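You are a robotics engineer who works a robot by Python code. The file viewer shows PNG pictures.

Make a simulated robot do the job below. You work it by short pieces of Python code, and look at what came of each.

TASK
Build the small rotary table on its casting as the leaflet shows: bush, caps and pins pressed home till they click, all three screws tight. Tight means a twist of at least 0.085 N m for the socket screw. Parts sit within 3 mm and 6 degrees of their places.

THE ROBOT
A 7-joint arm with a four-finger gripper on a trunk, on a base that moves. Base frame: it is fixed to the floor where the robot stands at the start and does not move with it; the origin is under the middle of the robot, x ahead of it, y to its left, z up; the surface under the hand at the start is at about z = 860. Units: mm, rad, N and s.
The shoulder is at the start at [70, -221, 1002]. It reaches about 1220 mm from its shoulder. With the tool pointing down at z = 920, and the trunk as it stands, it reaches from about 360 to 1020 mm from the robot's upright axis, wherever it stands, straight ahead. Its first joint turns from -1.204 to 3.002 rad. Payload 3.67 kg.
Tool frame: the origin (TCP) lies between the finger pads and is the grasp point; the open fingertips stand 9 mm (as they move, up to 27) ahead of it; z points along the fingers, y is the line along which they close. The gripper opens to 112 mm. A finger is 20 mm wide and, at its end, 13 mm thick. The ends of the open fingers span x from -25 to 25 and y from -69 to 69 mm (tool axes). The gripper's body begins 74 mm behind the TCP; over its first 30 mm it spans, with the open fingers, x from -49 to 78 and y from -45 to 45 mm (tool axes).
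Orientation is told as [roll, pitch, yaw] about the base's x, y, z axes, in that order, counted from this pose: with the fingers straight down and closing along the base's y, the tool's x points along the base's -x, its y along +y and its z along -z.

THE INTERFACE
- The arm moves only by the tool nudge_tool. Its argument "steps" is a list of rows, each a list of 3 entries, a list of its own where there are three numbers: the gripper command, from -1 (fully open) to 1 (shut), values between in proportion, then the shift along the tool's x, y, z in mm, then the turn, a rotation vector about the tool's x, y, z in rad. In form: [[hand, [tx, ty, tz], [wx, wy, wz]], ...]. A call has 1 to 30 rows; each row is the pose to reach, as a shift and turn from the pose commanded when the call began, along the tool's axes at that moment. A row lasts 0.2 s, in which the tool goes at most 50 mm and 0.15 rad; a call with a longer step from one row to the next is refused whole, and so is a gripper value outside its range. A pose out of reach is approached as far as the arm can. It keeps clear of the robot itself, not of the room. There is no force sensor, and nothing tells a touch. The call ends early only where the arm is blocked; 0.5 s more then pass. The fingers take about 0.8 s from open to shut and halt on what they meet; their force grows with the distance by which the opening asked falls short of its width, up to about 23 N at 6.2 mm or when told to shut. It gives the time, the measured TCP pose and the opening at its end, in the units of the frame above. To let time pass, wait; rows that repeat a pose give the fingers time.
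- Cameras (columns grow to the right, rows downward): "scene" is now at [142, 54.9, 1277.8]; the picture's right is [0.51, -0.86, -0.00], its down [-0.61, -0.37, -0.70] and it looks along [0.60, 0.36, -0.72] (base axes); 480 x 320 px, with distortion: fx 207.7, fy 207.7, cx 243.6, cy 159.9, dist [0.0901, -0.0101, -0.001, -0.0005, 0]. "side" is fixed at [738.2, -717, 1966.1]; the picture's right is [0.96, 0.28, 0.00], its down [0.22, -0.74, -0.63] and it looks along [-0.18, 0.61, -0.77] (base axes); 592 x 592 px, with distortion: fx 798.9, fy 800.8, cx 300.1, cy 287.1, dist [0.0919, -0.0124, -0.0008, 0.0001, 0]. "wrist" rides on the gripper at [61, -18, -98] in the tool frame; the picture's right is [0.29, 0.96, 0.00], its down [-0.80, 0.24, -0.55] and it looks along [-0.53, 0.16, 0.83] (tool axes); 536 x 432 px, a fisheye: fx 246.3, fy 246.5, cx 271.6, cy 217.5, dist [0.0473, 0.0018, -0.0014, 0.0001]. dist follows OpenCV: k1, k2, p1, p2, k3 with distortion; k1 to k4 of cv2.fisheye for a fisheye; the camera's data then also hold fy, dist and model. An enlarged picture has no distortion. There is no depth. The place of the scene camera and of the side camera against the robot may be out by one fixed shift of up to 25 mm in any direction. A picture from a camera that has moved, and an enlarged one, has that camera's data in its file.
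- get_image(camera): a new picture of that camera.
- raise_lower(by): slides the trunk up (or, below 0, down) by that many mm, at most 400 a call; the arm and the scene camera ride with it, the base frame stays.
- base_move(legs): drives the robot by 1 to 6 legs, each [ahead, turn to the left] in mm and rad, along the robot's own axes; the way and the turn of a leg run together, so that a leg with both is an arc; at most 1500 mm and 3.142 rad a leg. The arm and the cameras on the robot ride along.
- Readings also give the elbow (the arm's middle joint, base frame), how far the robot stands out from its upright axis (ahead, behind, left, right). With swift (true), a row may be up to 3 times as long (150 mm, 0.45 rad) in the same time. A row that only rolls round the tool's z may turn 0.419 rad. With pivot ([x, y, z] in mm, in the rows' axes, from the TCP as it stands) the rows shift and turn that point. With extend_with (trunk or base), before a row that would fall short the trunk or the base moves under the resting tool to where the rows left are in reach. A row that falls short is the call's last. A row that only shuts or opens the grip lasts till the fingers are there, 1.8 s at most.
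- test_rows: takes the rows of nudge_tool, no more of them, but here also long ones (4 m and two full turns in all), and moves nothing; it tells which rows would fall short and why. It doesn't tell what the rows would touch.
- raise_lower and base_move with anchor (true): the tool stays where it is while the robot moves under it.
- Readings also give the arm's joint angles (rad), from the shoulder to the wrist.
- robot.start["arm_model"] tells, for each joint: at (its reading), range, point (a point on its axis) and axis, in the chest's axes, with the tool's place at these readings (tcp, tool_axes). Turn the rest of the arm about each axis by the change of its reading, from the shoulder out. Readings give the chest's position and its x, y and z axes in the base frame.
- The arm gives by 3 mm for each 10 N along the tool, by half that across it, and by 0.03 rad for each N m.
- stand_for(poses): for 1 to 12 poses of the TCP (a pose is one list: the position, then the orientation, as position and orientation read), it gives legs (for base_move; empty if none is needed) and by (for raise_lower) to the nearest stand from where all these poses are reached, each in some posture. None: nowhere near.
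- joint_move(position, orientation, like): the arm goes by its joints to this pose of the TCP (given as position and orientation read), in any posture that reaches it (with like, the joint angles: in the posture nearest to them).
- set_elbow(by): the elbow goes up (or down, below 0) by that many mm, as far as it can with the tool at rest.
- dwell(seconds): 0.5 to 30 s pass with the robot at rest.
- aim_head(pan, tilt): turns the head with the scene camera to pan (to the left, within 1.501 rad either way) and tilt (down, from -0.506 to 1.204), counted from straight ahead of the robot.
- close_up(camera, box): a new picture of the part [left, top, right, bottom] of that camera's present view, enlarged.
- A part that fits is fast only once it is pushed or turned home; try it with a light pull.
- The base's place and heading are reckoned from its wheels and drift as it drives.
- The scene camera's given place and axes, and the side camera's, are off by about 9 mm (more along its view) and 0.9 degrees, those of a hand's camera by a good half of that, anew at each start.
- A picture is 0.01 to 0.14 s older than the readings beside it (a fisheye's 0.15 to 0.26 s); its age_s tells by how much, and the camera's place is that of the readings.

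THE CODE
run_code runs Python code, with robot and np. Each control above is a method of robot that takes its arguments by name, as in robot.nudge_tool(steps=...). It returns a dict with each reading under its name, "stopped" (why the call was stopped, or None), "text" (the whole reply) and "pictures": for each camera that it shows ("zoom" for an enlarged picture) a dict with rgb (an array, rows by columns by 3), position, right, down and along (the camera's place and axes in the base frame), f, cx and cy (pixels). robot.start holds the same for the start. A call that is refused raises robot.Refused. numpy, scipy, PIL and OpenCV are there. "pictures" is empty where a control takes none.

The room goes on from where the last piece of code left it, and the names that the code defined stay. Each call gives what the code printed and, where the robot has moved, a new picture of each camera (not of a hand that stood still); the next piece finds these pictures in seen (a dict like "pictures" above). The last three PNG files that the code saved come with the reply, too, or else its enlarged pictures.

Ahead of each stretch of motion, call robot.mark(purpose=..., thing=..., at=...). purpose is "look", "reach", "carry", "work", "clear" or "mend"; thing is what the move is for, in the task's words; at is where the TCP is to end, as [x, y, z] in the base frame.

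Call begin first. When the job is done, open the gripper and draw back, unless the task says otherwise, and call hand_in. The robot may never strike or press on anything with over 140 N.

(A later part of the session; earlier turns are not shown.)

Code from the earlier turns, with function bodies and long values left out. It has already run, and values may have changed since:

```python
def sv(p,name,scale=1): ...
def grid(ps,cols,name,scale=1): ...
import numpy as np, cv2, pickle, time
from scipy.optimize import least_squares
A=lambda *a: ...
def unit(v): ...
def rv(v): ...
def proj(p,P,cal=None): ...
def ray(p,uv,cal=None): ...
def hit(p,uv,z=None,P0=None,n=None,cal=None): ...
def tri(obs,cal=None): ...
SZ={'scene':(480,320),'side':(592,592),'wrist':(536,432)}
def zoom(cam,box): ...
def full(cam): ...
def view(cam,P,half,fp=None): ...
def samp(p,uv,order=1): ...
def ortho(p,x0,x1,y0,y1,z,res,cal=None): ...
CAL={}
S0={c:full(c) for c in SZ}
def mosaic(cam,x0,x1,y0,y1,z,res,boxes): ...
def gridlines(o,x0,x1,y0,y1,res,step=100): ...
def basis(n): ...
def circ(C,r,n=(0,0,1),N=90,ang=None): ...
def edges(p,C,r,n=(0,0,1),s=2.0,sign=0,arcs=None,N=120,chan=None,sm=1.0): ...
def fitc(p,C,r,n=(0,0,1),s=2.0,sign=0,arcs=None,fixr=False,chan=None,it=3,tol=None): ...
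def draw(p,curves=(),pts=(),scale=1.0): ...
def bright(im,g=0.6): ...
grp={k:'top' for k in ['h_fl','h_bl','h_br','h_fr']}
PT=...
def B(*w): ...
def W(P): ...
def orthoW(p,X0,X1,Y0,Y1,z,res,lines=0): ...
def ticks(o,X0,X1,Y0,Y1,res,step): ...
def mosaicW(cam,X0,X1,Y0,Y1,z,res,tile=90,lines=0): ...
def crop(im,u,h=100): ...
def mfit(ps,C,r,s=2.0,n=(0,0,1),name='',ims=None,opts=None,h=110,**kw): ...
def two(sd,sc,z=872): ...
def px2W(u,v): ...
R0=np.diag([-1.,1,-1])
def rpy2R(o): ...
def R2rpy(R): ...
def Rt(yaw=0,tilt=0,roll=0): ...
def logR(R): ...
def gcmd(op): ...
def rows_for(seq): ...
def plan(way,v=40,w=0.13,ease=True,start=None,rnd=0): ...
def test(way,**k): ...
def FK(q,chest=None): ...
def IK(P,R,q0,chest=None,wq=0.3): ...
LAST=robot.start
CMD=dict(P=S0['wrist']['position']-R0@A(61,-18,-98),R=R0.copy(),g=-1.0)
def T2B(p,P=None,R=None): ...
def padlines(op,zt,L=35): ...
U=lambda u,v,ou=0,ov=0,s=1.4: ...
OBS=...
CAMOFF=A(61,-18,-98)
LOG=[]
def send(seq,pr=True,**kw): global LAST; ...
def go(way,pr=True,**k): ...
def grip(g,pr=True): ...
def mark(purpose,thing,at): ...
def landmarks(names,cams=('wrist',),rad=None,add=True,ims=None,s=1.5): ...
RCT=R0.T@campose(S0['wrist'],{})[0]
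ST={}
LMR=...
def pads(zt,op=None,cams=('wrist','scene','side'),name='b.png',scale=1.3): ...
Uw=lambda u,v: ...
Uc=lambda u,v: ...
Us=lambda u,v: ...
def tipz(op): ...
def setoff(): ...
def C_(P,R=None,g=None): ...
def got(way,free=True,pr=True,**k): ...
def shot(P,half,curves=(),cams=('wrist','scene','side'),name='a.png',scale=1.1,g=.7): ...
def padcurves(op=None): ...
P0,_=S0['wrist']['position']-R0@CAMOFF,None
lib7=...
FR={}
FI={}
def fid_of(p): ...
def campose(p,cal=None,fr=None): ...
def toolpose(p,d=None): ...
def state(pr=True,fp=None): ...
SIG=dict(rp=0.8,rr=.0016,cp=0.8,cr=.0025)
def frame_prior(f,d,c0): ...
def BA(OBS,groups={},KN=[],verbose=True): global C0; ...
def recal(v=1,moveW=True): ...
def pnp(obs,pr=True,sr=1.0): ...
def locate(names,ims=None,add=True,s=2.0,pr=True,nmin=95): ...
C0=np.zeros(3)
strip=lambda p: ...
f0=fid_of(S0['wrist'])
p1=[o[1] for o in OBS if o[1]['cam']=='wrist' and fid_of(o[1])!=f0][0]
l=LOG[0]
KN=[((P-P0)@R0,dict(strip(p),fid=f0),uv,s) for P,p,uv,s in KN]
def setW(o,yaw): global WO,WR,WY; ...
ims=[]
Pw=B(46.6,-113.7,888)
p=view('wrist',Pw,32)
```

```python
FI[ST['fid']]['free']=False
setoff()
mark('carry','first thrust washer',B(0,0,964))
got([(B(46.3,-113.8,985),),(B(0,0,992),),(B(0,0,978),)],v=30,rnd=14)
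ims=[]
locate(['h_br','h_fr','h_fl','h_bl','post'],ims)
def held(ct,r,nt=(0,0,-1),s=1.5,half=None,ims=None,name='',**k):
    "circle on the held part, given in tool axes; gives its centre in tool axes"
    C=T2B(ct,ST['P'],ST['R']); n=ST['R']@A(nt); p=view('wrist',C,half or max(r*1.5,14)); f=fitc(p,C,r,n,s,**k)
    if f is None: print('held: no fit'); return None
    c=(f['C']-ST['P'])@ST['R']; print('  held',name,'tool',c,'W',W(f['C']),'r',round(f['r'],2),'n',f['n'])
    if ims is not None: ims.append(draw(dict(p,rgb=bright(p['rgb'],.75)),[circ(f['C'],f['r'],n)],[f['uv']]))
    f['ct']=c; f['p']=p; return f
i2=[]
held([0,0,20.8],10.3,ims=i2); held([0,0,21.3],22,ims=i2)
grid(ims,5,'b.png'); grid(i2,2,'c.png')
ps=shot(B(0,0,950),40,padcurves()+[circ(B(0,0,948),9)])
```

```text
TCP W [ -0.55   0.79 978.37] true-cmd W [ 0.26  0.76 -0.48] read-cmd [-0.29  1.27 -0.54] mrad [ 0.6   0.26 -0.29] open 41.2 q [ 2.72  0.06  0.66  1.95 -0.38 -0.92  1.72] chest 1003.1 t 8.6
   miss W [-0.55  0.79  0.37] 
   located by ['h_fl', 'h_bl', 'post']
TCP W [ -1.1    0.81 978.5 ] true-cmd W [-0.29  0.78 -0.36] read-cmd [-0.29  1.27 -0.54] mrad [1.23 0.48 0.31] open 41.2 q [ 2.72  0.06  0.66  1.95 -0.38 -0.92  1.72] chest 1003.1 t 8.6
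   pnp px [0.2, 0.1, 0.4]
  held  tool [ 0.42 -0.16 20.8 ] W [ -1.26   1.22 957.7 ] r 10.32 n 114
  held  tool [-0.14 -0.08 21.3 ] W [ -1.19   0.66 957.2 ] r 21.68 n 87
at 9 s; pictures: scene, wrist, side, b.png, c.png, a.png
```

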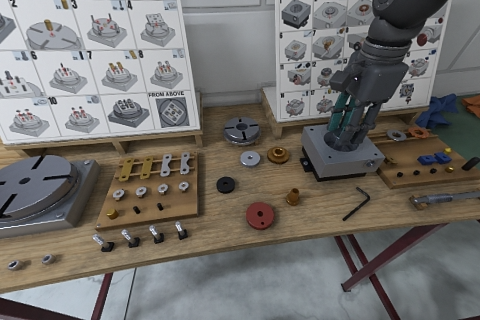

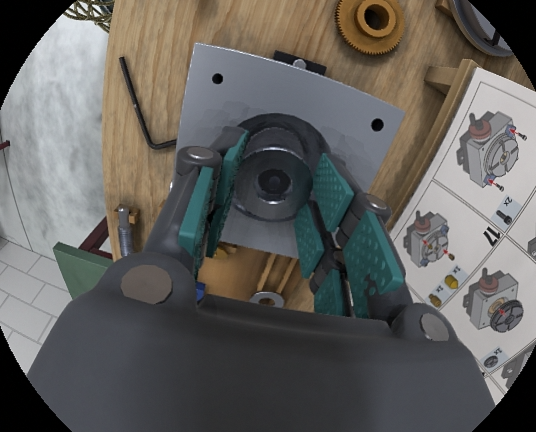

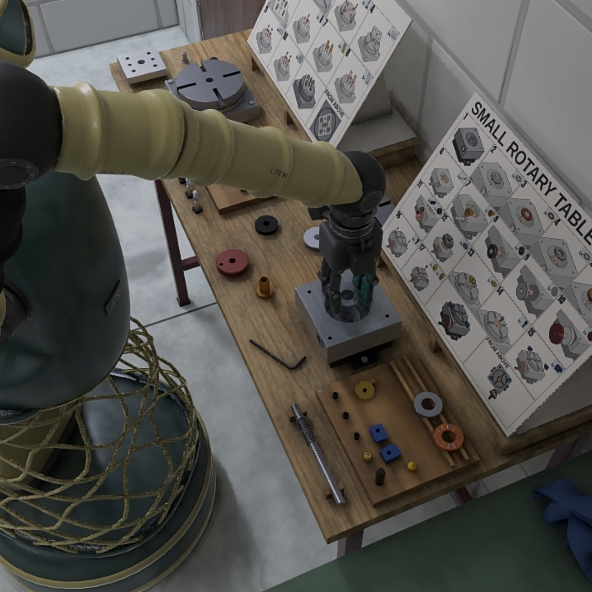

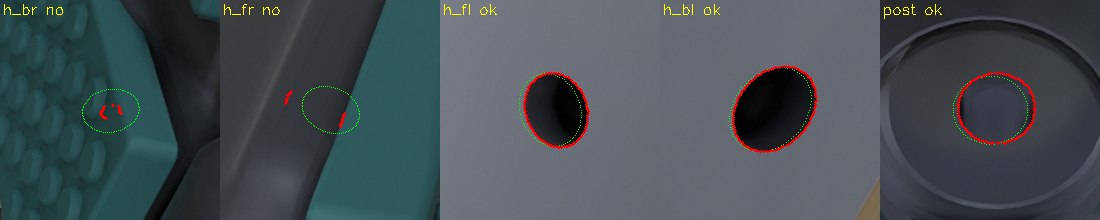

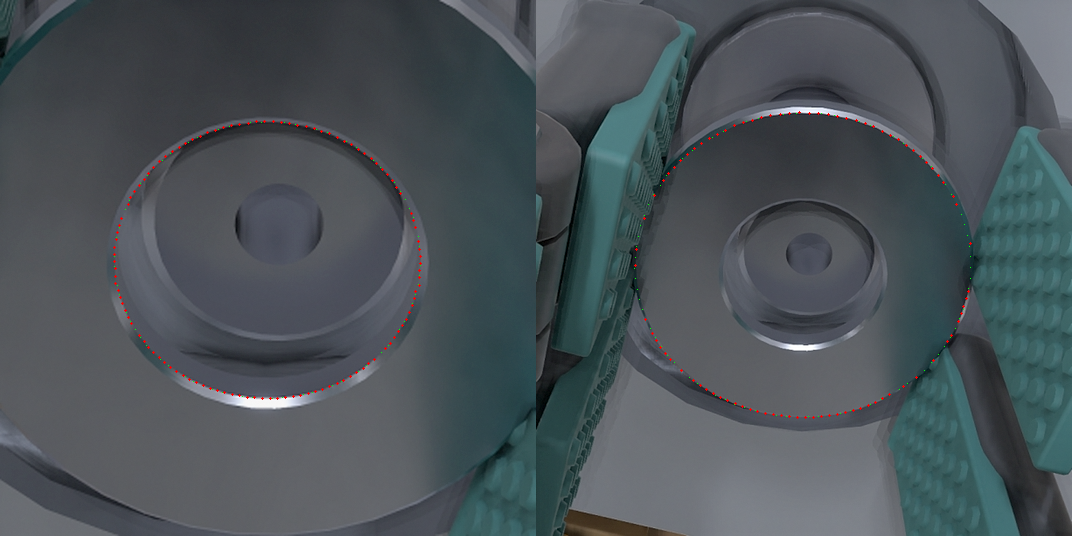

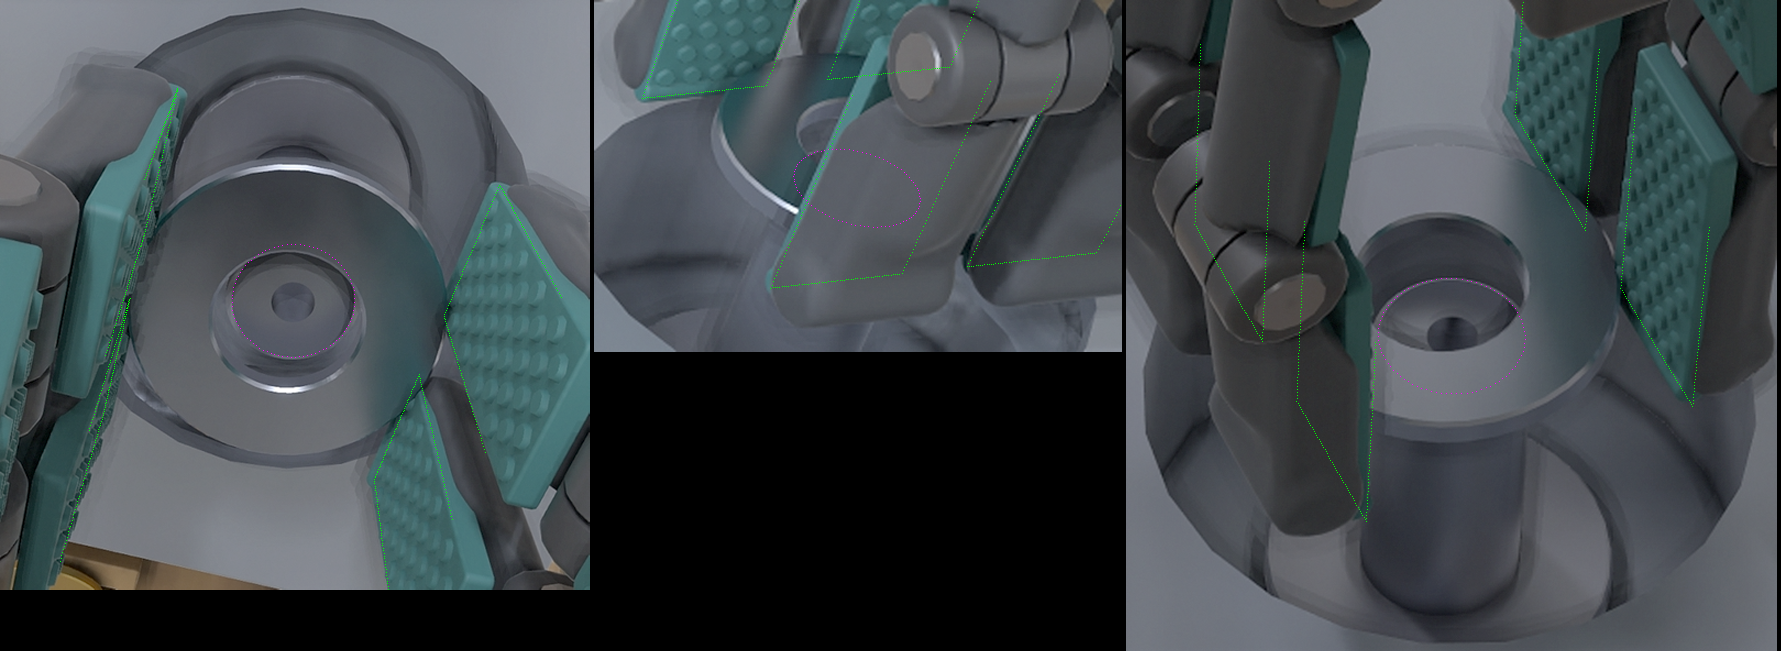

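```python
setoff()
got([(B(0.1,-0.1,975.5),Rt(-90)),(B(0.1,-0.1,964.2),)],v=6)
locate(['h_fl','h_bl','post']); FI[ST['fid']]['free']=False
i2=[]
held([0,0,20.8],10.3,ims=i2); held([0,0,21.3],22)
ps=shot(B(0,0,943),40,padcurves()+[circ(B(0,0,948),9)])
```

```text
TCP W [ -0.79  -0.58 963.97] true-cmd W [-1.18  0.3  -0.59] read-cmd [ 0.28  0.86 -0.24] mrad [0.17 1.13 1.32] open 41.2 q [ 2.71  0.04  0.65  1.96 -0.38 -0.89  1.72] chest 1002.9 t 9.9
   miss W [-0.89 -0.48 -0.23] [-1.06  0.65  1.02]
   located by ['h_fl', 'h_bl', 'post']
TCP W [  0.91  -0.53 966.26] true-cmd W [0.52 0.35 1.7 ] read-cmd [ 0.28  0.86 -0.24] mrad [1.15 0.67 1.15] open 41.2 q [ 2.71  0.04  0.65  1.96 -0.38 -0.89  1.72] chest 1002.9 t 9.9
   pnp px [0.3, 0.2, 0.4]
  held  tool [-1.41  0.16 20.8 ] W [  1.07  -1.94 945.46] r 10.1 n 71
  held  tool [-0.96 -0.27 21.3 ] W [  0.63  -1.49 944.96] r 21.77 n 46
at 10 s; pictures: scene, wrist, side, a.png
```

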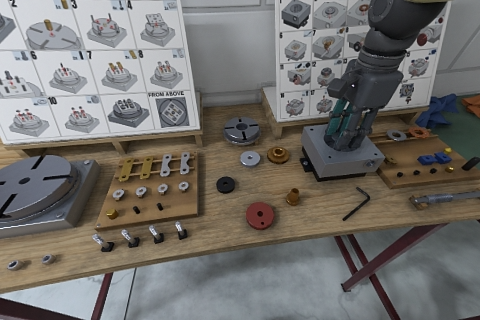

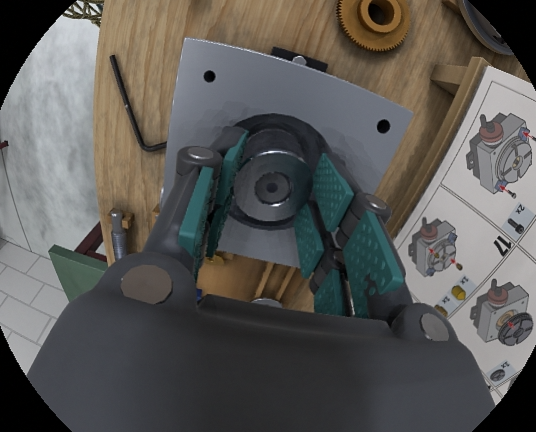

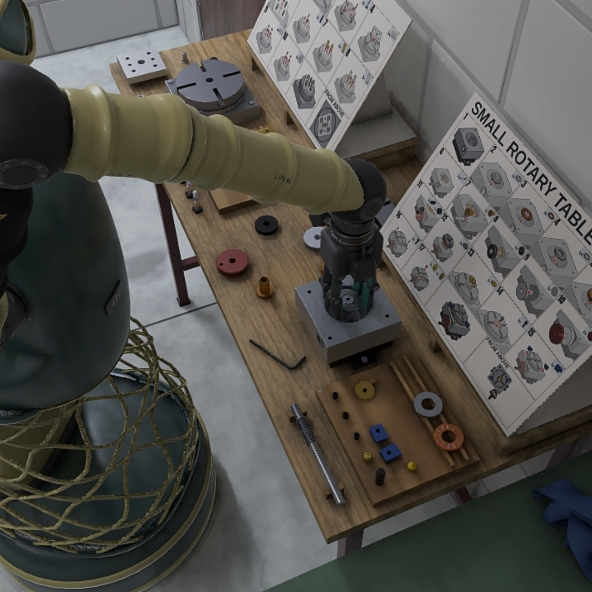

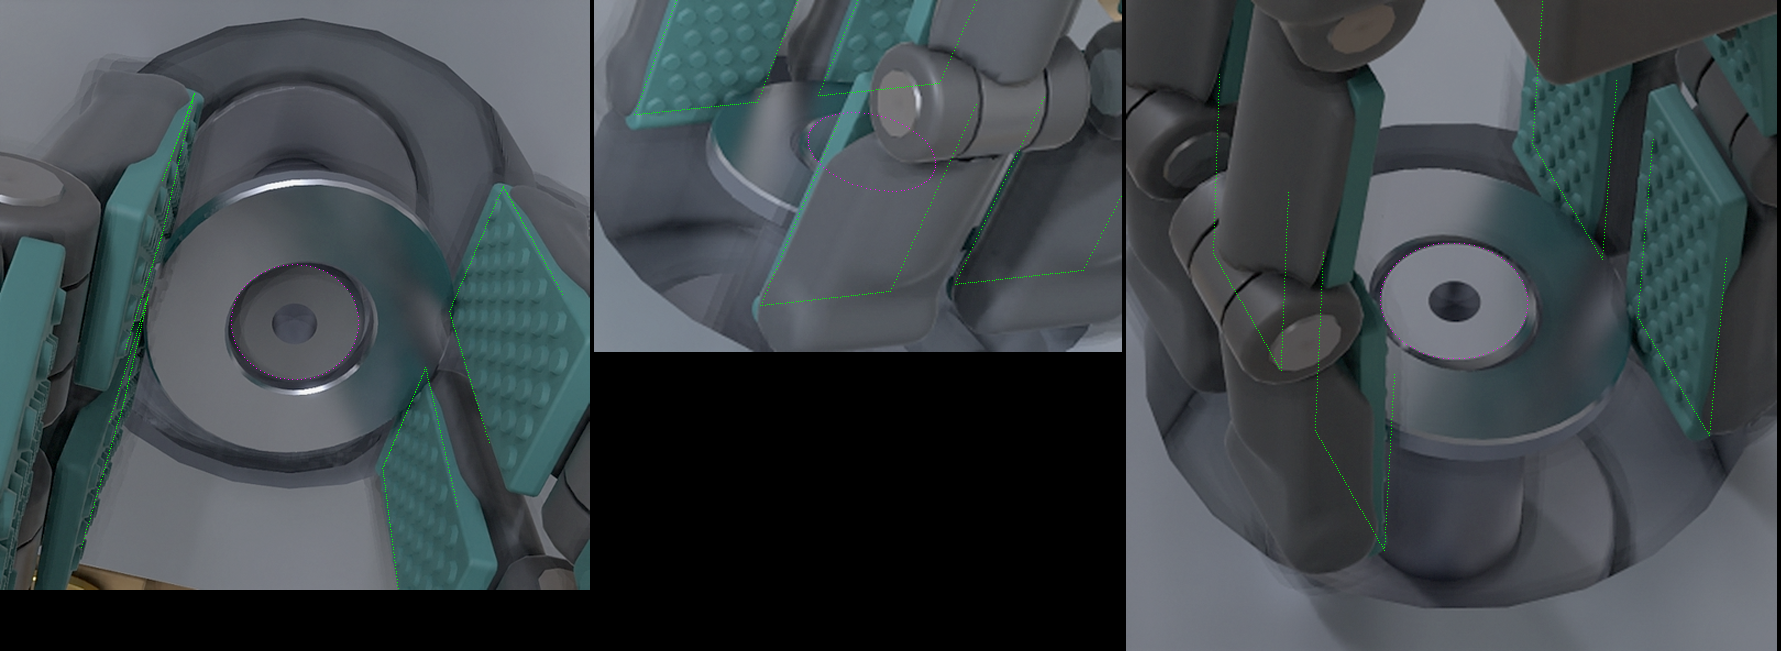

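```python
ims=[]
for c in('wrist','side','scene'):
    p=view(c,B(0,0,945),28 if c=='wrist' else 30)
    ims.append(draw(dict(p,rgb=bright(p['rgb'],.75)),[circ(B(0,0,948),8.9),circ(B(0,0,947),10.8),circ(B(0,0,947),21.5)],scale=1.1))
grid(ims,3,'a.png')
state()
print(LAST['text'])
```

```text
TCP W [  0.91  -0.53 966.26] true-cmd W [0.52 0.35 1.7 ] read-cmd [ 0.28  0.86 -0.24] mrad [1.15 0.67 1.15] open 41.2 q [ 2.71  0.04  0.65  1.96 -0.38 -0.89  1.72] chest 1002.9 t 9.9
t: 9.9
position: [591.7, 59.3, 964.3]
orientation: [0.0, 0.001, -0.883]
opening: 41.2
joint angles: [2.705, 0.045, 0.646, 1.955, -0.379, -0.89, 1.716]
elbow: [315.9, -221.7, 1463.1]
joints allow a turn about the tool's z of: [1.571, -5.411]
trunk travel left (down, up): [-450.0, 390.0]
robot x, y, heading: [-0.9, 2.8, -0.004]
stands out: [661.0, 280.0, 300.0, 312.0]
chest position: [0.1, -0.0, 1002.9]
chest axes: [[1.0, 0.0, -0.0002], [0.0, 1.0, 0.0002], [0.0002, -0.0002, 1.0]]
head pan, tilt: [0.539, 0.799]
at 10 s; pictures: a.png
```

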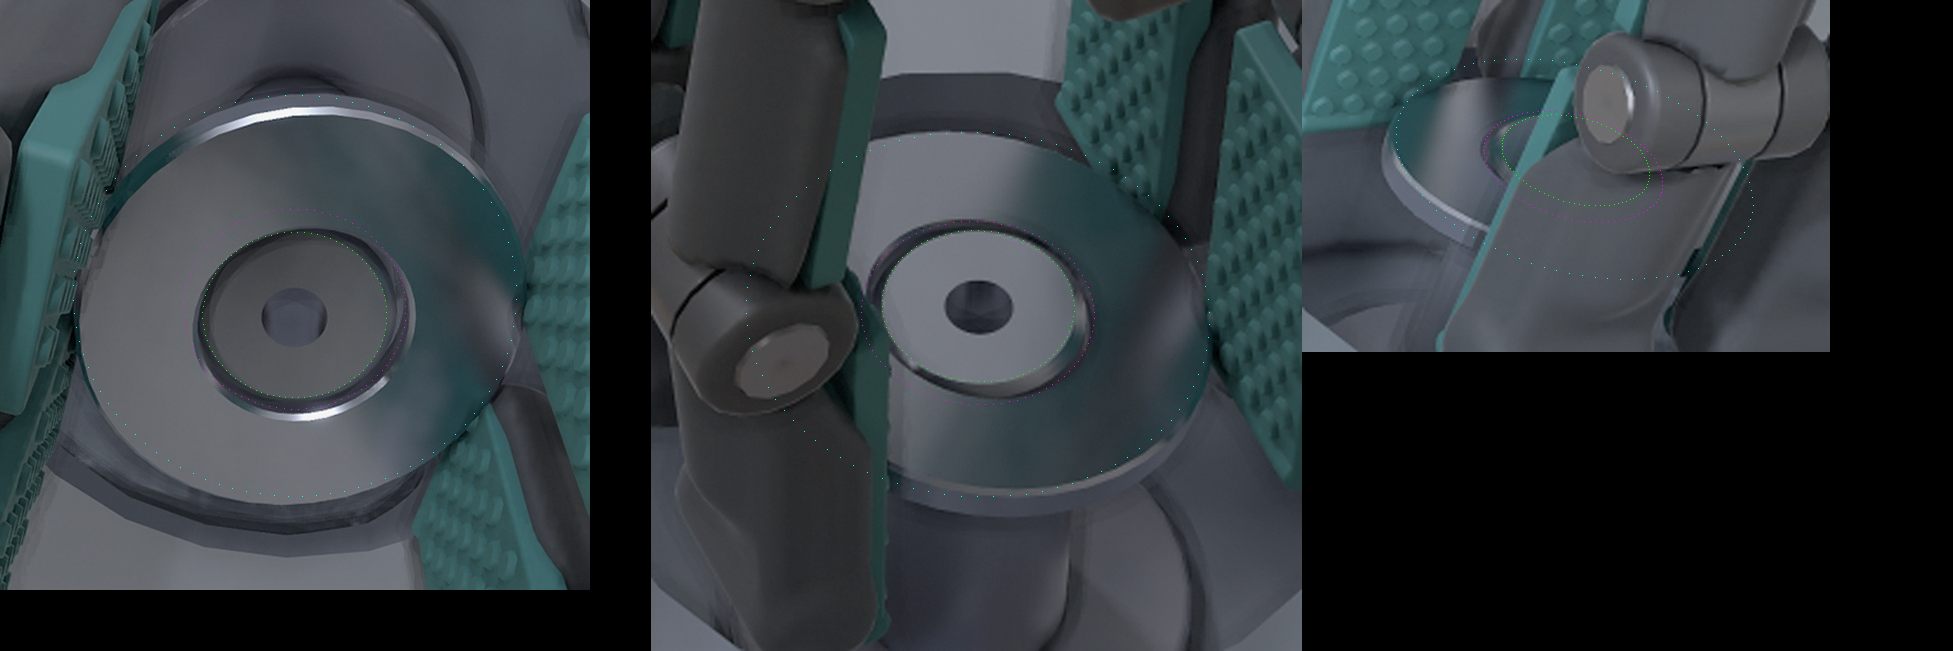

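```python
lib8=r'''
def fit3(ps,C,n,rings,s=1.5,free_n=True,it=4,prior=None,pr=True):
    "coaxial circles; rings: (picture index, radius, height along n, arcs or None[, sign]). gives C,n"
    C=np.asarray(C,float); n=unit(n); Ci,ni=C.copy(),n.copy()
    for k in range(it):
        E=[]
        for rg in rings:
            i,r,h,arcs=rg[:4]; uv,w=edges(ps[i],C+h*n,r,n,s,rg[4] if len(rg)>4 else 0,arcs)
            if len(uv): E.append((ps[i],r,h,uv))
        a,b=basis(n)
        def un(x): return C+x[:3],unit(n+(x[3]*a+x[4]*b)*(1 if free_n else 0))
        def res(x):
            c,m=un(x); out=[]
            for p,r,h,uv in E:
                Q=hit(p,uv,P0=c+h*m,n=m)-(c+h*m); e=unit(Q); on=proj(p,c+h*m+r*e); tg=unit(proj(p,c+h*m+r*e+.05*np.cross(m,e))-on)
                d=uv-on; out.append(d[:,0]*tg[:,1]-d[:,1]*tg[:,0])
            out.append((c-Ci)/(prior or 5.)); out.append(x[3:]*5)
            return np.concatenate(out)
        o=least_squares(res,np.zeros(5),loss='cauchy',f_scale=1.5 if k<it-2 else .7,x_scale=[1,1,1,.05,.05]); C,n=un(o.x); s=max(s*.6,.45)
    if pr: print('  fit3 W',W(C),'n W',n@WR*1000,'inl %.2f'%np.mean(abs(o.fun)<1))
    return C,n,E
def showfit(ps,curves,name='a.png',E=None,scale=1.1,g=.75):
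    ims=[draw(dict(p,rgb=bright(p['rgb'],g)),curves,[e[3] for e in (E or []) if e[0] is p],scale=scale) for p in ps]
    H=max(i.shape[0] for i in ims); sv(np.hstack([np.pad(i,((0,H-i.shape[0]),(0,4),(0,0))) for i in ims]),name)
'''
open('lib8.py','w').write(lib8); exec(lib8)
ps=[view(c,B(0,0,945),28 if c=='wrist' else 30) for c in('wrist','side','scene')]
C,n,E=fit3(ps,B(0.5,-1,947.5),A(0,0,1),[(0,21.5,0,None),(0,10.85,0,None),(1,21.5,0,[(230,100)]),(1,10.85,0,[(230,100)]),(2,21.5,0,[(80,200)])],s=2.0,it=6)
showfit(ps,[circ(C,21.5,n,200),circ(C,10.85,n),circ(C-3.5*n,22,n)])
```

```text
fit3 W [  1.16  -0.44 948.68] n W [139.2  -24.41 989.96] inl 0.67
at 10 s; pictures: a.png
```

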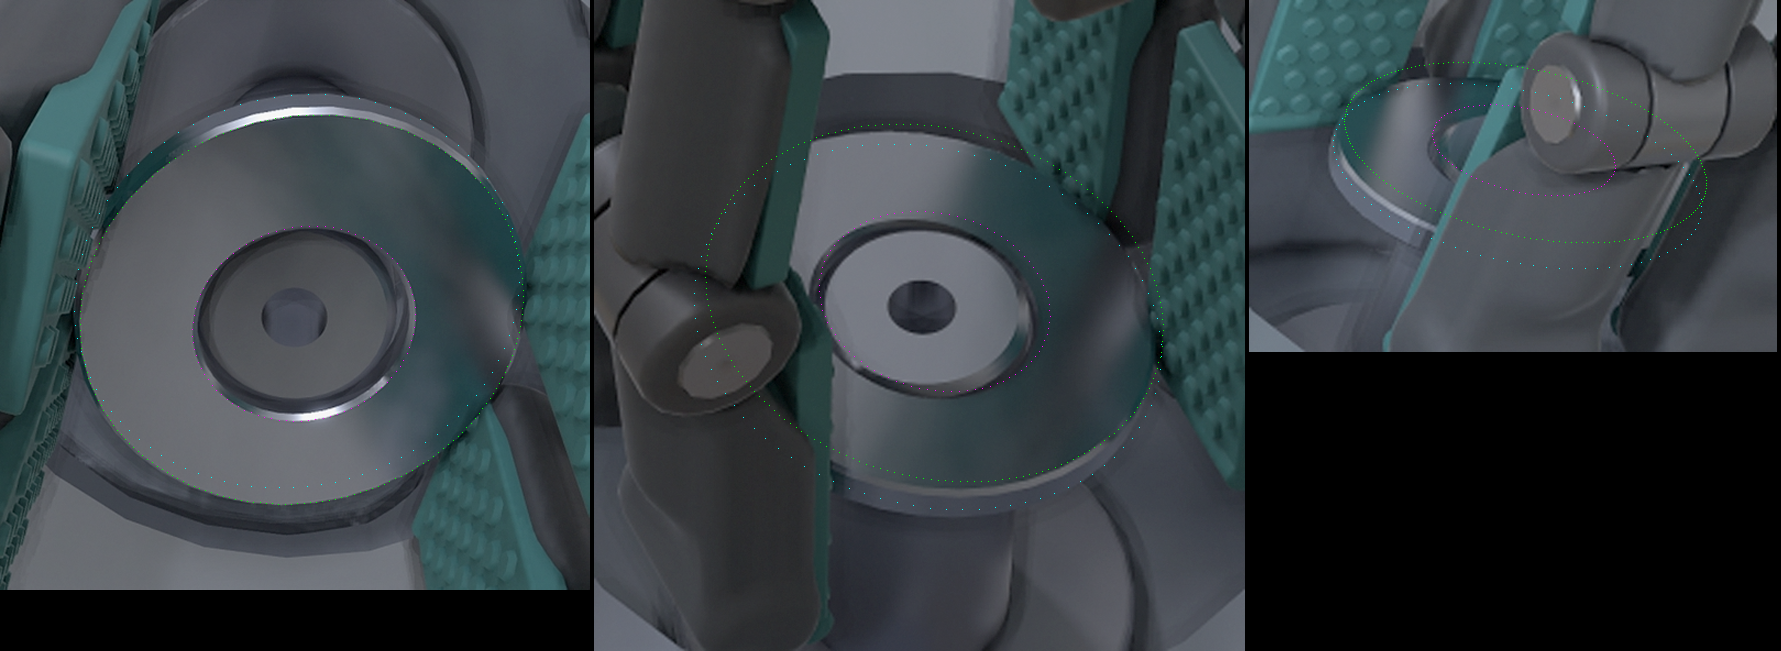

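```python
mark('clear','first thrust washer',B(0,0,964))
grip(gcmd(54))
locate(['h_fl','h_bl','post'])
ps=shot(B(0,0,925),45,[circ(B(0,0,948),9)])
```

```text
TCP W [ -0.84  -0.78 963.65] true-cmd W [-1.23  0.1  -0.9 ] read-cmd [ 0.17  0.57 -0.44] mrad [0.41 1.14 1.35] open 54.1 q [ 2.71  0.04  0.65  1.96 -0.38 -0.89  1.72] chest 1003.1 t 10.4
   located by ['h_fl', 'h_bl', 'post']
TCP W [  0.27  -0.39 963.94] true-cmd W [-0.12  0.49 -0.61] read-cmd [ 0.17  0.57 -0.44] mrad [1.05 0.84 1.5 ] open 54.1 q [ 2.71  0.04  0.65  1.96 -0.38 -0.89  1.72] chest 1003.1 t 10.4
   pnp px [0.1, 0.1, 0.3]
at 10 s; pictures: scene, wrist, side, a.png
```

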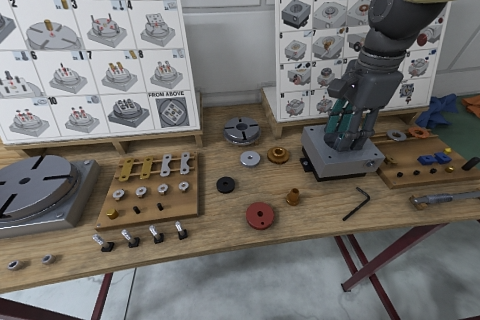

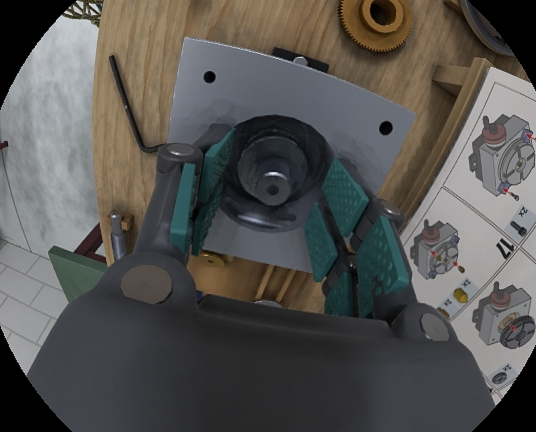

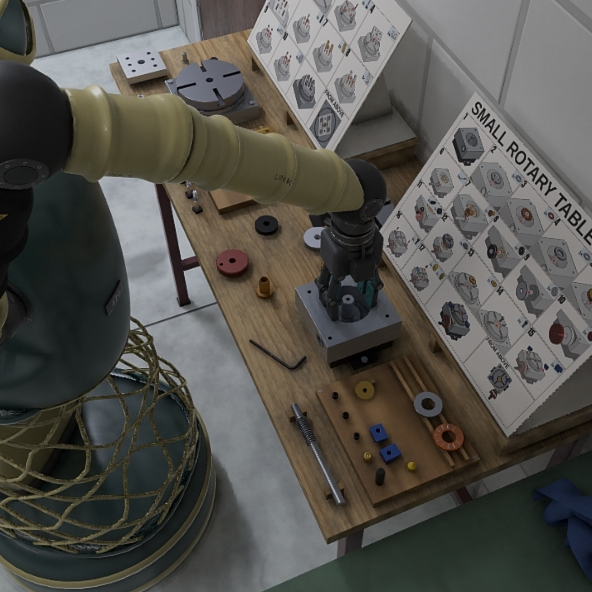

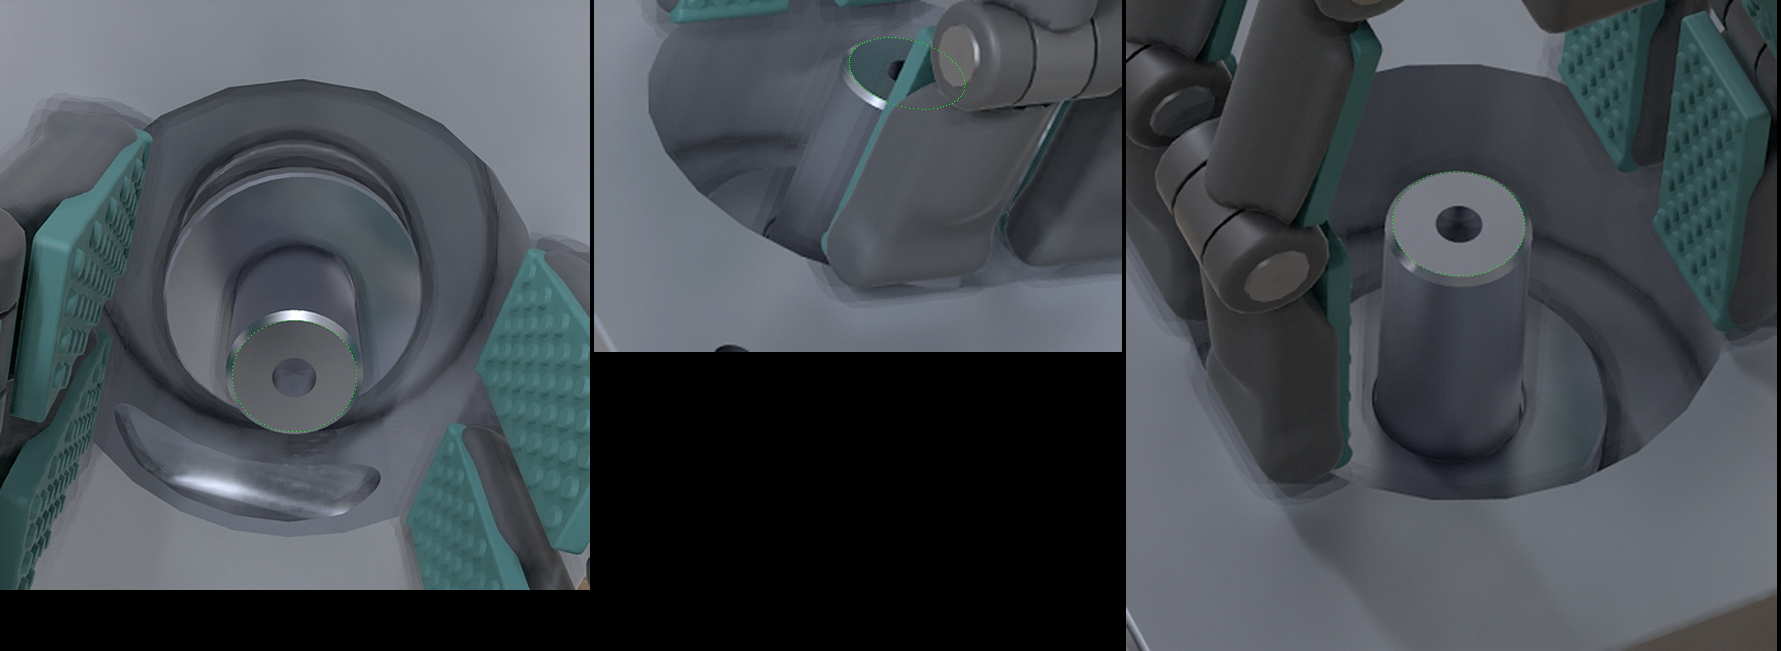

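```python
ps=[view(c,B(0,0,905),35) for c in('wrist','side')]
best=[]
for z in np.arange(892,915,1.0):
    uv,w=edges(ps[0],B(0,0,z),21.7,s=0.45); best.append((round(w.sum()),z))
print(sorted(best)[-4:])
recal(2)
setoff()
Pb=B(48.9,-250.6,888)
mark('reach','thrust bearing',B(48.9,-250.6,908.6))
got([(B(0,0,992),None,gcmd(56)),(B(48.9,-200,985),),(B(48.9,-250.6,945),),(B(48.9,-250.6,918),)],v=40,rnd=18)
ims=[];locate(['riv2','cl1','cl2','riv1','h_br'],ims); grid(ims,5,'b.png')
ps=[view(c,Pb,35) for c in('wrist','side')]
C,n,E=fit3(ps,Pb,A(0,0,1),[(0,10.4,0,None),(0,21.7,0,None)],s=2,free_n=False)
showfit(ps,[circ(C,21.7,n),circ(C,10.4,n)]+padcurves())
```

```text
[(468, np.float64(899.0)), (473, np.float64(898.0)), (492, np.float64(902.0)), (508, np.float64(901.0))]
scene [-0.65 -0.14  0.15] [ 3.13  0.2  24.35] +- [0.04 0.08 0.08] [0.87 0.62 0.83]
side [-0.38 -0.38  0.25] [7.27 8.3  7.46] +- [0.06 0.09 0.08] [2.07 1.33 2.05]
wrist [-0.08 -0.37  0.18] [-0.51  3.96 -1.13] +- [0.07 0.08 0.11] [0.36 0.33 0.44]
C0 [ 0.23  0.8  -1.09] {'cl': 888.11, 'riv': 875.36, 'top': 935.46} rms mm 0.03 worst [('h_fr', 'scene', 0.08), ('h_bl', 'scene', 0.06), ('cl2', 'side', 0.05), ('h_bl', 'wrist', 0.05)]
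 t 0 -cmd [ 0.24  0.77 -0.58] [ 0.89 -0.83 -0.44] -cam [ 0.24  0.77 -0.58] [ 0.89 -0.83 -0.44] -read [-1.04  0.78 -0.48]
 t 2.9 -cmd [ 1.72  1.09 -1.99] [ 1.16  0.45 -1.1 ] -cam [ 0.58 -0.83 -0.04] [-1.05 -0.26  1.98] -read [-0.53  0.09  0.61]
 t 4.7 -cmd [ 0.06  0.88 -1.48] [ 1.53  0.32 -0.53] -cam [ 1.17 -0.17 -0.63] [0.54 0.98 0.23] -read [-0.67 -0.16 -0.13]
 t 6.2 -cmd [ 0.89  0.04 -1.28] [1.1  0.03 0.28] -cam [-0.12  0.08  0.07] [ 1.25 -0.39 -0.96] -read [-1.18 -0.78  0.37]
 t 8.6 -cmd [-0.36  0.91 -0.72] [1.22 0.4  0.43] -cam [-0.61  0.15 -0.24] [0.62 0.14 0.72] -read [-0.07 -0.36 -0.18]
 t 9.9 -cmd [0.46 0.48 1.32] [1.4  0.64 1.32] -cam [1.64 0.18 1.91] [ 1.23 -0.5  -0.  ] -read [ 0.17 -0.39  1.56]
 t 10.4 -cmd [-0.18  0.62 -1.  ] [1.03 0.73 1.63] -cam [ 1.05  0.52 -0.09] [ 0.62 -0.41  0.29] -read [-0.35  0.05 -0.55]
W [591.1   58.92  -0.53] 39.3525706747075
TCP W [  49.02 -250.43  918.89] true-cmd W [-0.06  0.79 -0.1 ] read-cmd [1.28 1.95 0.53] mrad [ 0.59 -1.18  2.07] open 56.1 q [ 2.45  0.2   0.46  1.63 -0.53 -0.99  1.44] chest 1002.5 t 12.9
   miss W [0.12 0.17 0.89] 
   located by ['cl1']
TCP W [  49.59 -251.11  918.76] true-cmd W [ 0.51  0.11 -0.24] read-cmd [1.28 1.95 0.53] mrad [ 1.03 -0.75  2.08] open 56.1 q [ 2.45  0.2   0.46  1.63 -0.53 -0.99  1.44] chest 1002.5 t 12.9
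   pnp px [0.1]
  fit3 W [  48.63 -250.45  889.18] n W [   0.    0. 1000.] inl 0.64
at 13 s; pictures: scene, wrist, side, b.png, a.png
```

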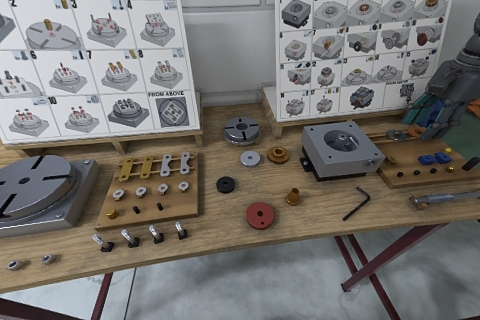

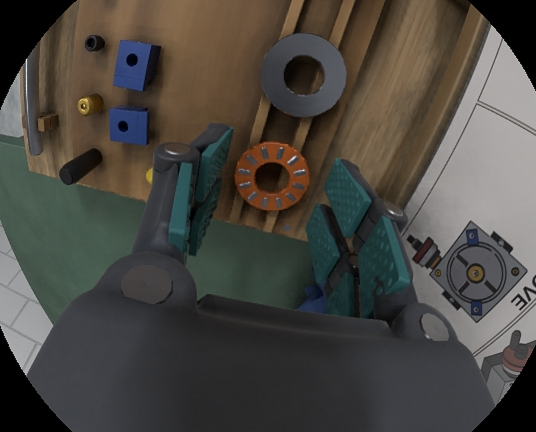

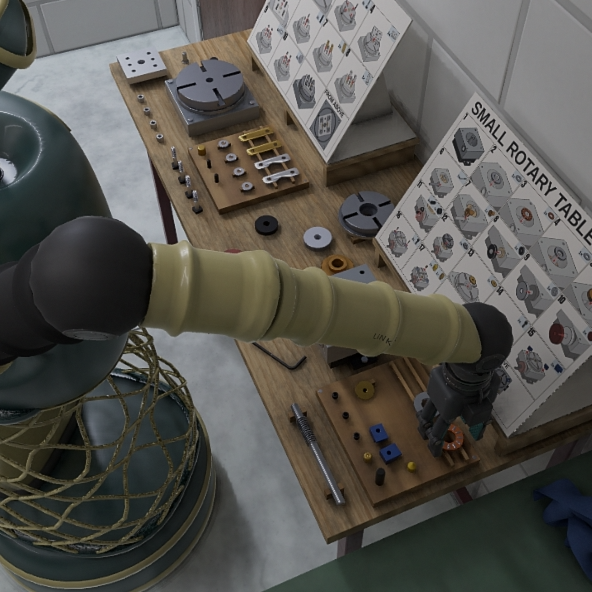

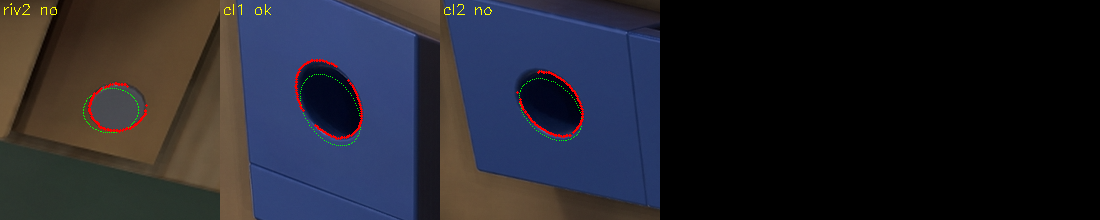

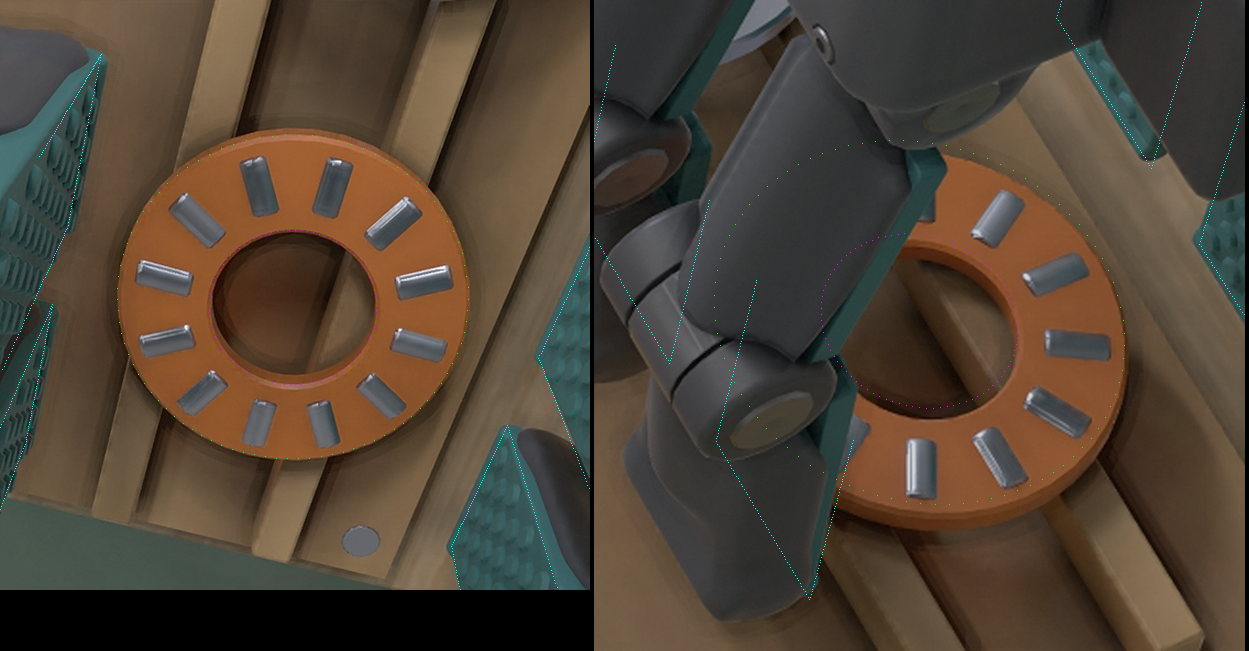

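```python
OBS=[o for o in OBS if not(o[0]=='cl1' and o[1]['cam']=='wrist')]
KEEP={}
KEEP['above']=zoom('wrist',[405,205,536,335]); KEEP['cl']=view('wrist',B(-45,-222,885),42); KEEP['pins']=view('wrist',B(-70,-252,890),40)
grid([bright(KEEP[k]['rgb'],.75) for k in('above','cl','pins')],3,'b.png',1.2)
setoff()
got([(B(48.8,-250.9,908.6),Rt(-90))],v=10,pr=False)
grip(gcmd(36))
mark('carry','thrust bearing',B(0,0,964))
got([(B(48.8,-245,945),),(B(40,-150,990),),(B(0,0,992),),(B(0,0,975),)],v=40,rnd=16)
locate(['h_fl','h_bl','post'])
ps=[view(c,B(0,0,953),30) for c in('wrist','side','scene')]
C,n,E=fit3(ps,T2B([0,0,20.8],ST['P'],ST['R']),A(0,0,1),[(0,10.85,0,None),(0,21.5,0,None),(1,21.5,0,[(230,100)]),(1,10.85,0,[(230,100)])],s=1.0)
print('tool',(C-ST['P'])@ST['R'])
showfit(ps,[circ(C,21.5,n,200),circ(C,10.85,n),circ(C-3.5*n,22,n)])
```

```text
TCP W [  47.63 -251.22  908.89] true-cmd W [-0.66 -0.21  0.06] read-cmd [0.15 0.98 0.19] mrad [-0.67 -4.25  0.8 ] open 41.7 q [ 2.44  0.2   0.45  1.64 -0.53 -0.97  1.45] chest 1002.5 t 14.3
TCP W [  1.56   2.13 973.02] true-cmd W [ 1.01  2.38 -1.79] read-cmd [ 1.51  0.86 -2.89] mrad [ 0.44 -4.12  1.07] open 41.7 q [ 2.71  0.05  0.65  1.95 -0.38 -0.9   1.72] chest 1002.7 t 16.8
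   miss W [ 1.56  2.13 -1.98] 
   located by ['h_fl', 'h_bl', 'post']
TCP W [  2.31   1.03 972.98] true-cmd W [ 1.76  1.28 -1.84] read-cmd [ 1.51  0.86 -2.89] mrad [ 1.96 -2.34  1.89] open 41.7 q [ 2.71  0.05  0.65  1.95 -0.38 -0.9   1.72] chest 1002.7 t 16.8
   pnp px [0.1, 0.0, 0.3]
  fit3 W [  2.37   0.59 952.12] n W [  7.4   -1.99 999.97] inl 0.55
tool [-0.46  0.03 20.86]
at 17 s; pictures: scene, wrist, side, b.png, a.png
```

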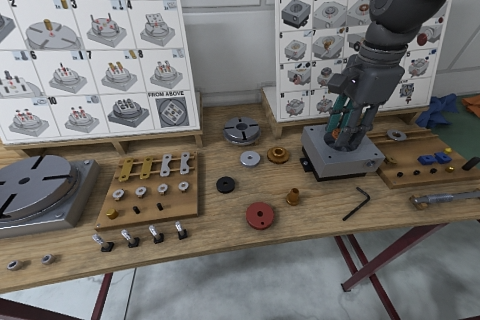

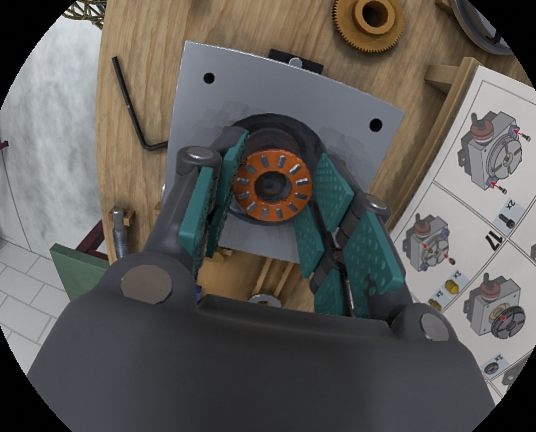

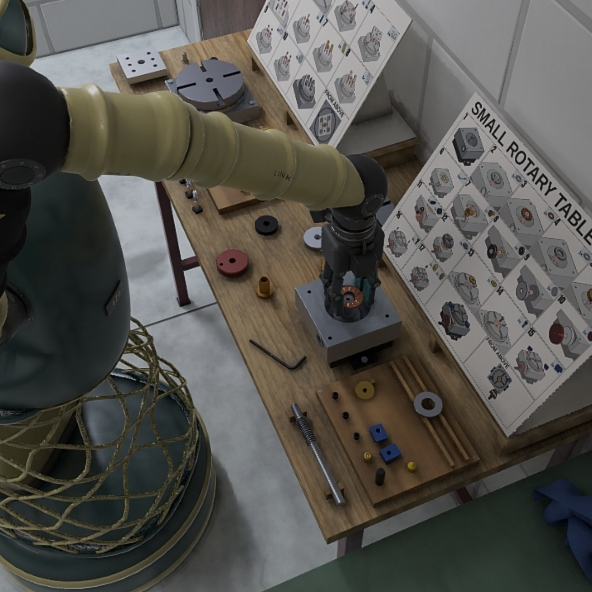

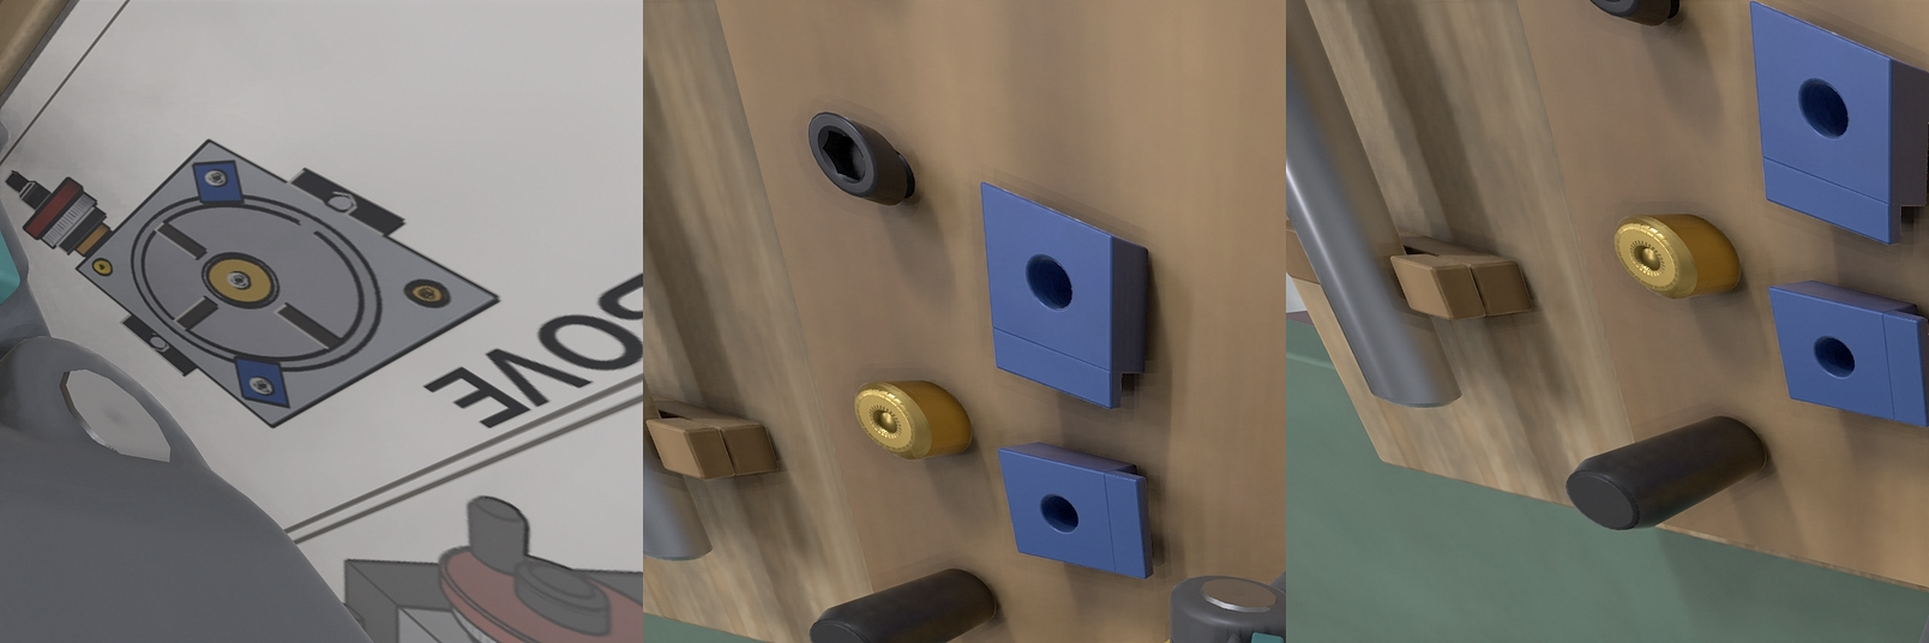

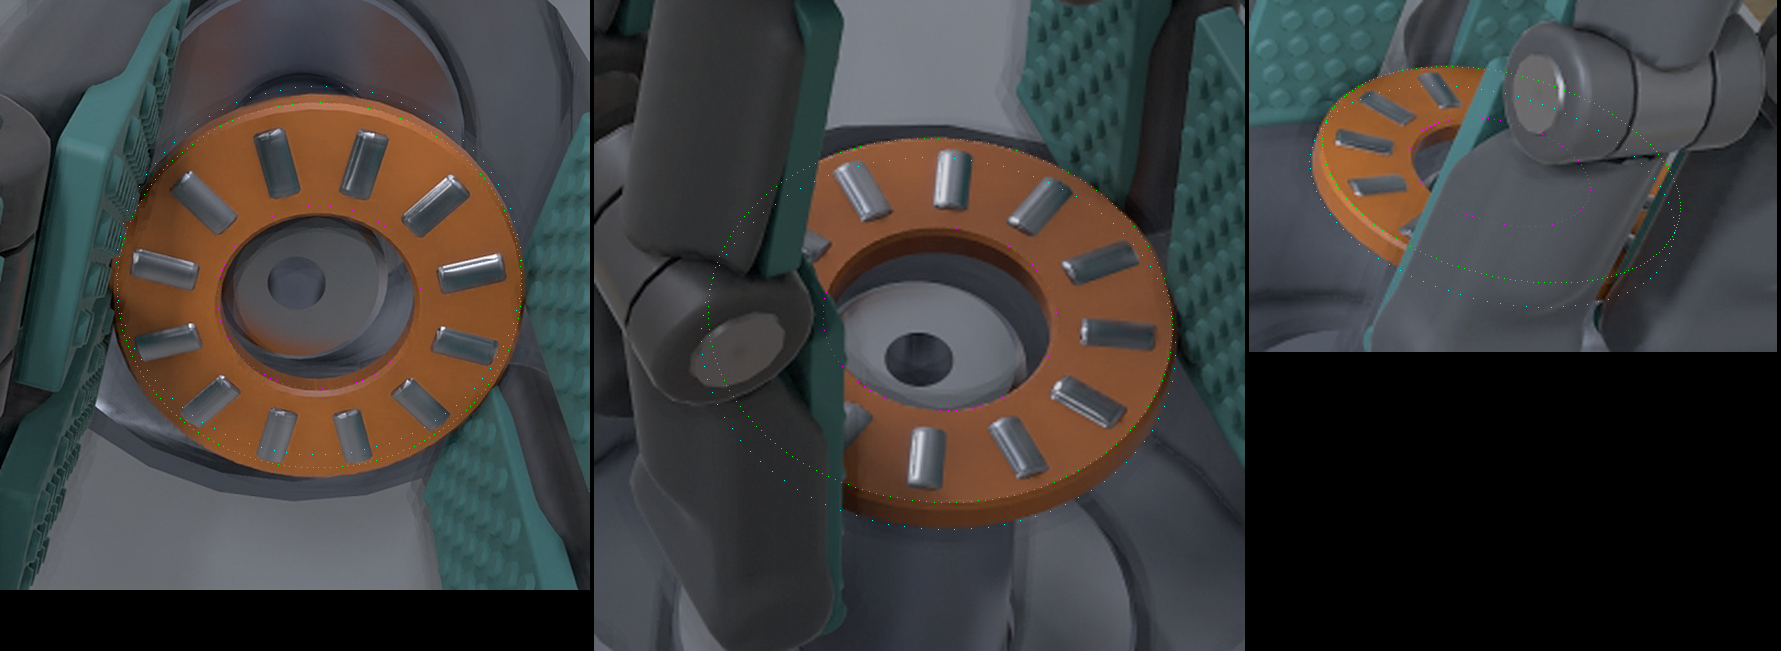

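```python
locate(['h_fl','h_bl','post'],add=False); print(ST['fp']['age_s'],ST['fp']['position'])
LAST=robot.dwell(seconds=0.5)
state()
locate(['h_fl','h_bl','post'],add=False); print(ST['fp']['age_s'],ST['fp']['position'])
ps=[view(c,B(0,0,953),30) for c in('wrist','side','scene')]
C,n,E=fit3(ps,B(2.3,0.3,952.5),A(0,0,1),[(0,10.85,0,None),(0,21.5,0,None)],s=1.5,free_n=False)
print('tool',(C-ST['P'])@ST['R'])
showfit(ps,[circ(C,21.5,n,200),circ(C,10.85,n),circ(C-3.5*n,22,n),circ(B(0,0,948),3.1)])
```

```text
located by ['h_fl', 'h_bl', 'post']
TCP W [  2.31   1.03 972.97] true-cmd W [ 1.76  1.28 -1.84] read-cmd [ 1.51  0.86 -2.89] mrad [ 1.96 -2.35  1.89] open 41.7 q [ 2.71  0.05  0.65  1.95 -0.38 -0.9   1.72] chest 1002.7 t 16.8
   pnp px [0.1, 0.0, 0.3]
0.207 [ 538.1   97.2 1070.4]
TCP W [  1.38   1.87 973.04] true-cmd W [ 0.83  2.12 -1.78] read-cmd [ 1.24  0.7  -2.79] mrad [ 0.24 -4.39  0.83] open 41.7 q [ 2.71  0.05  0.65  1.95 -0.38 -0.9   1.72] chest 1002.7 t 17.3
   located by ['h_fl', 'h_bl', 'post']
TCP W [  1.95   1.11 971.62] true-cmd W [ 1.41  1.36 -3.2 ] read-cmd [ 1.24  0.7  -2.79] mrad [ 1.73 -2.75  1.65] open 41.7 q [ 2.71  0.05  0.65  1.95 -0.38 -0.9   1.72] chest 1002.7 t 17.3
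   pnp px [0.2, 0.0, 0.3]
0.217 [ 538.1   96.9 1070.4]
  fit3 W [  1.92   0.42 952.29] n W [   0.    0. 1000.] inl 0.84
tool [-0.7  -0.07 19.32]
at 17 s; pictures: scene, wrist, side, a.png
```

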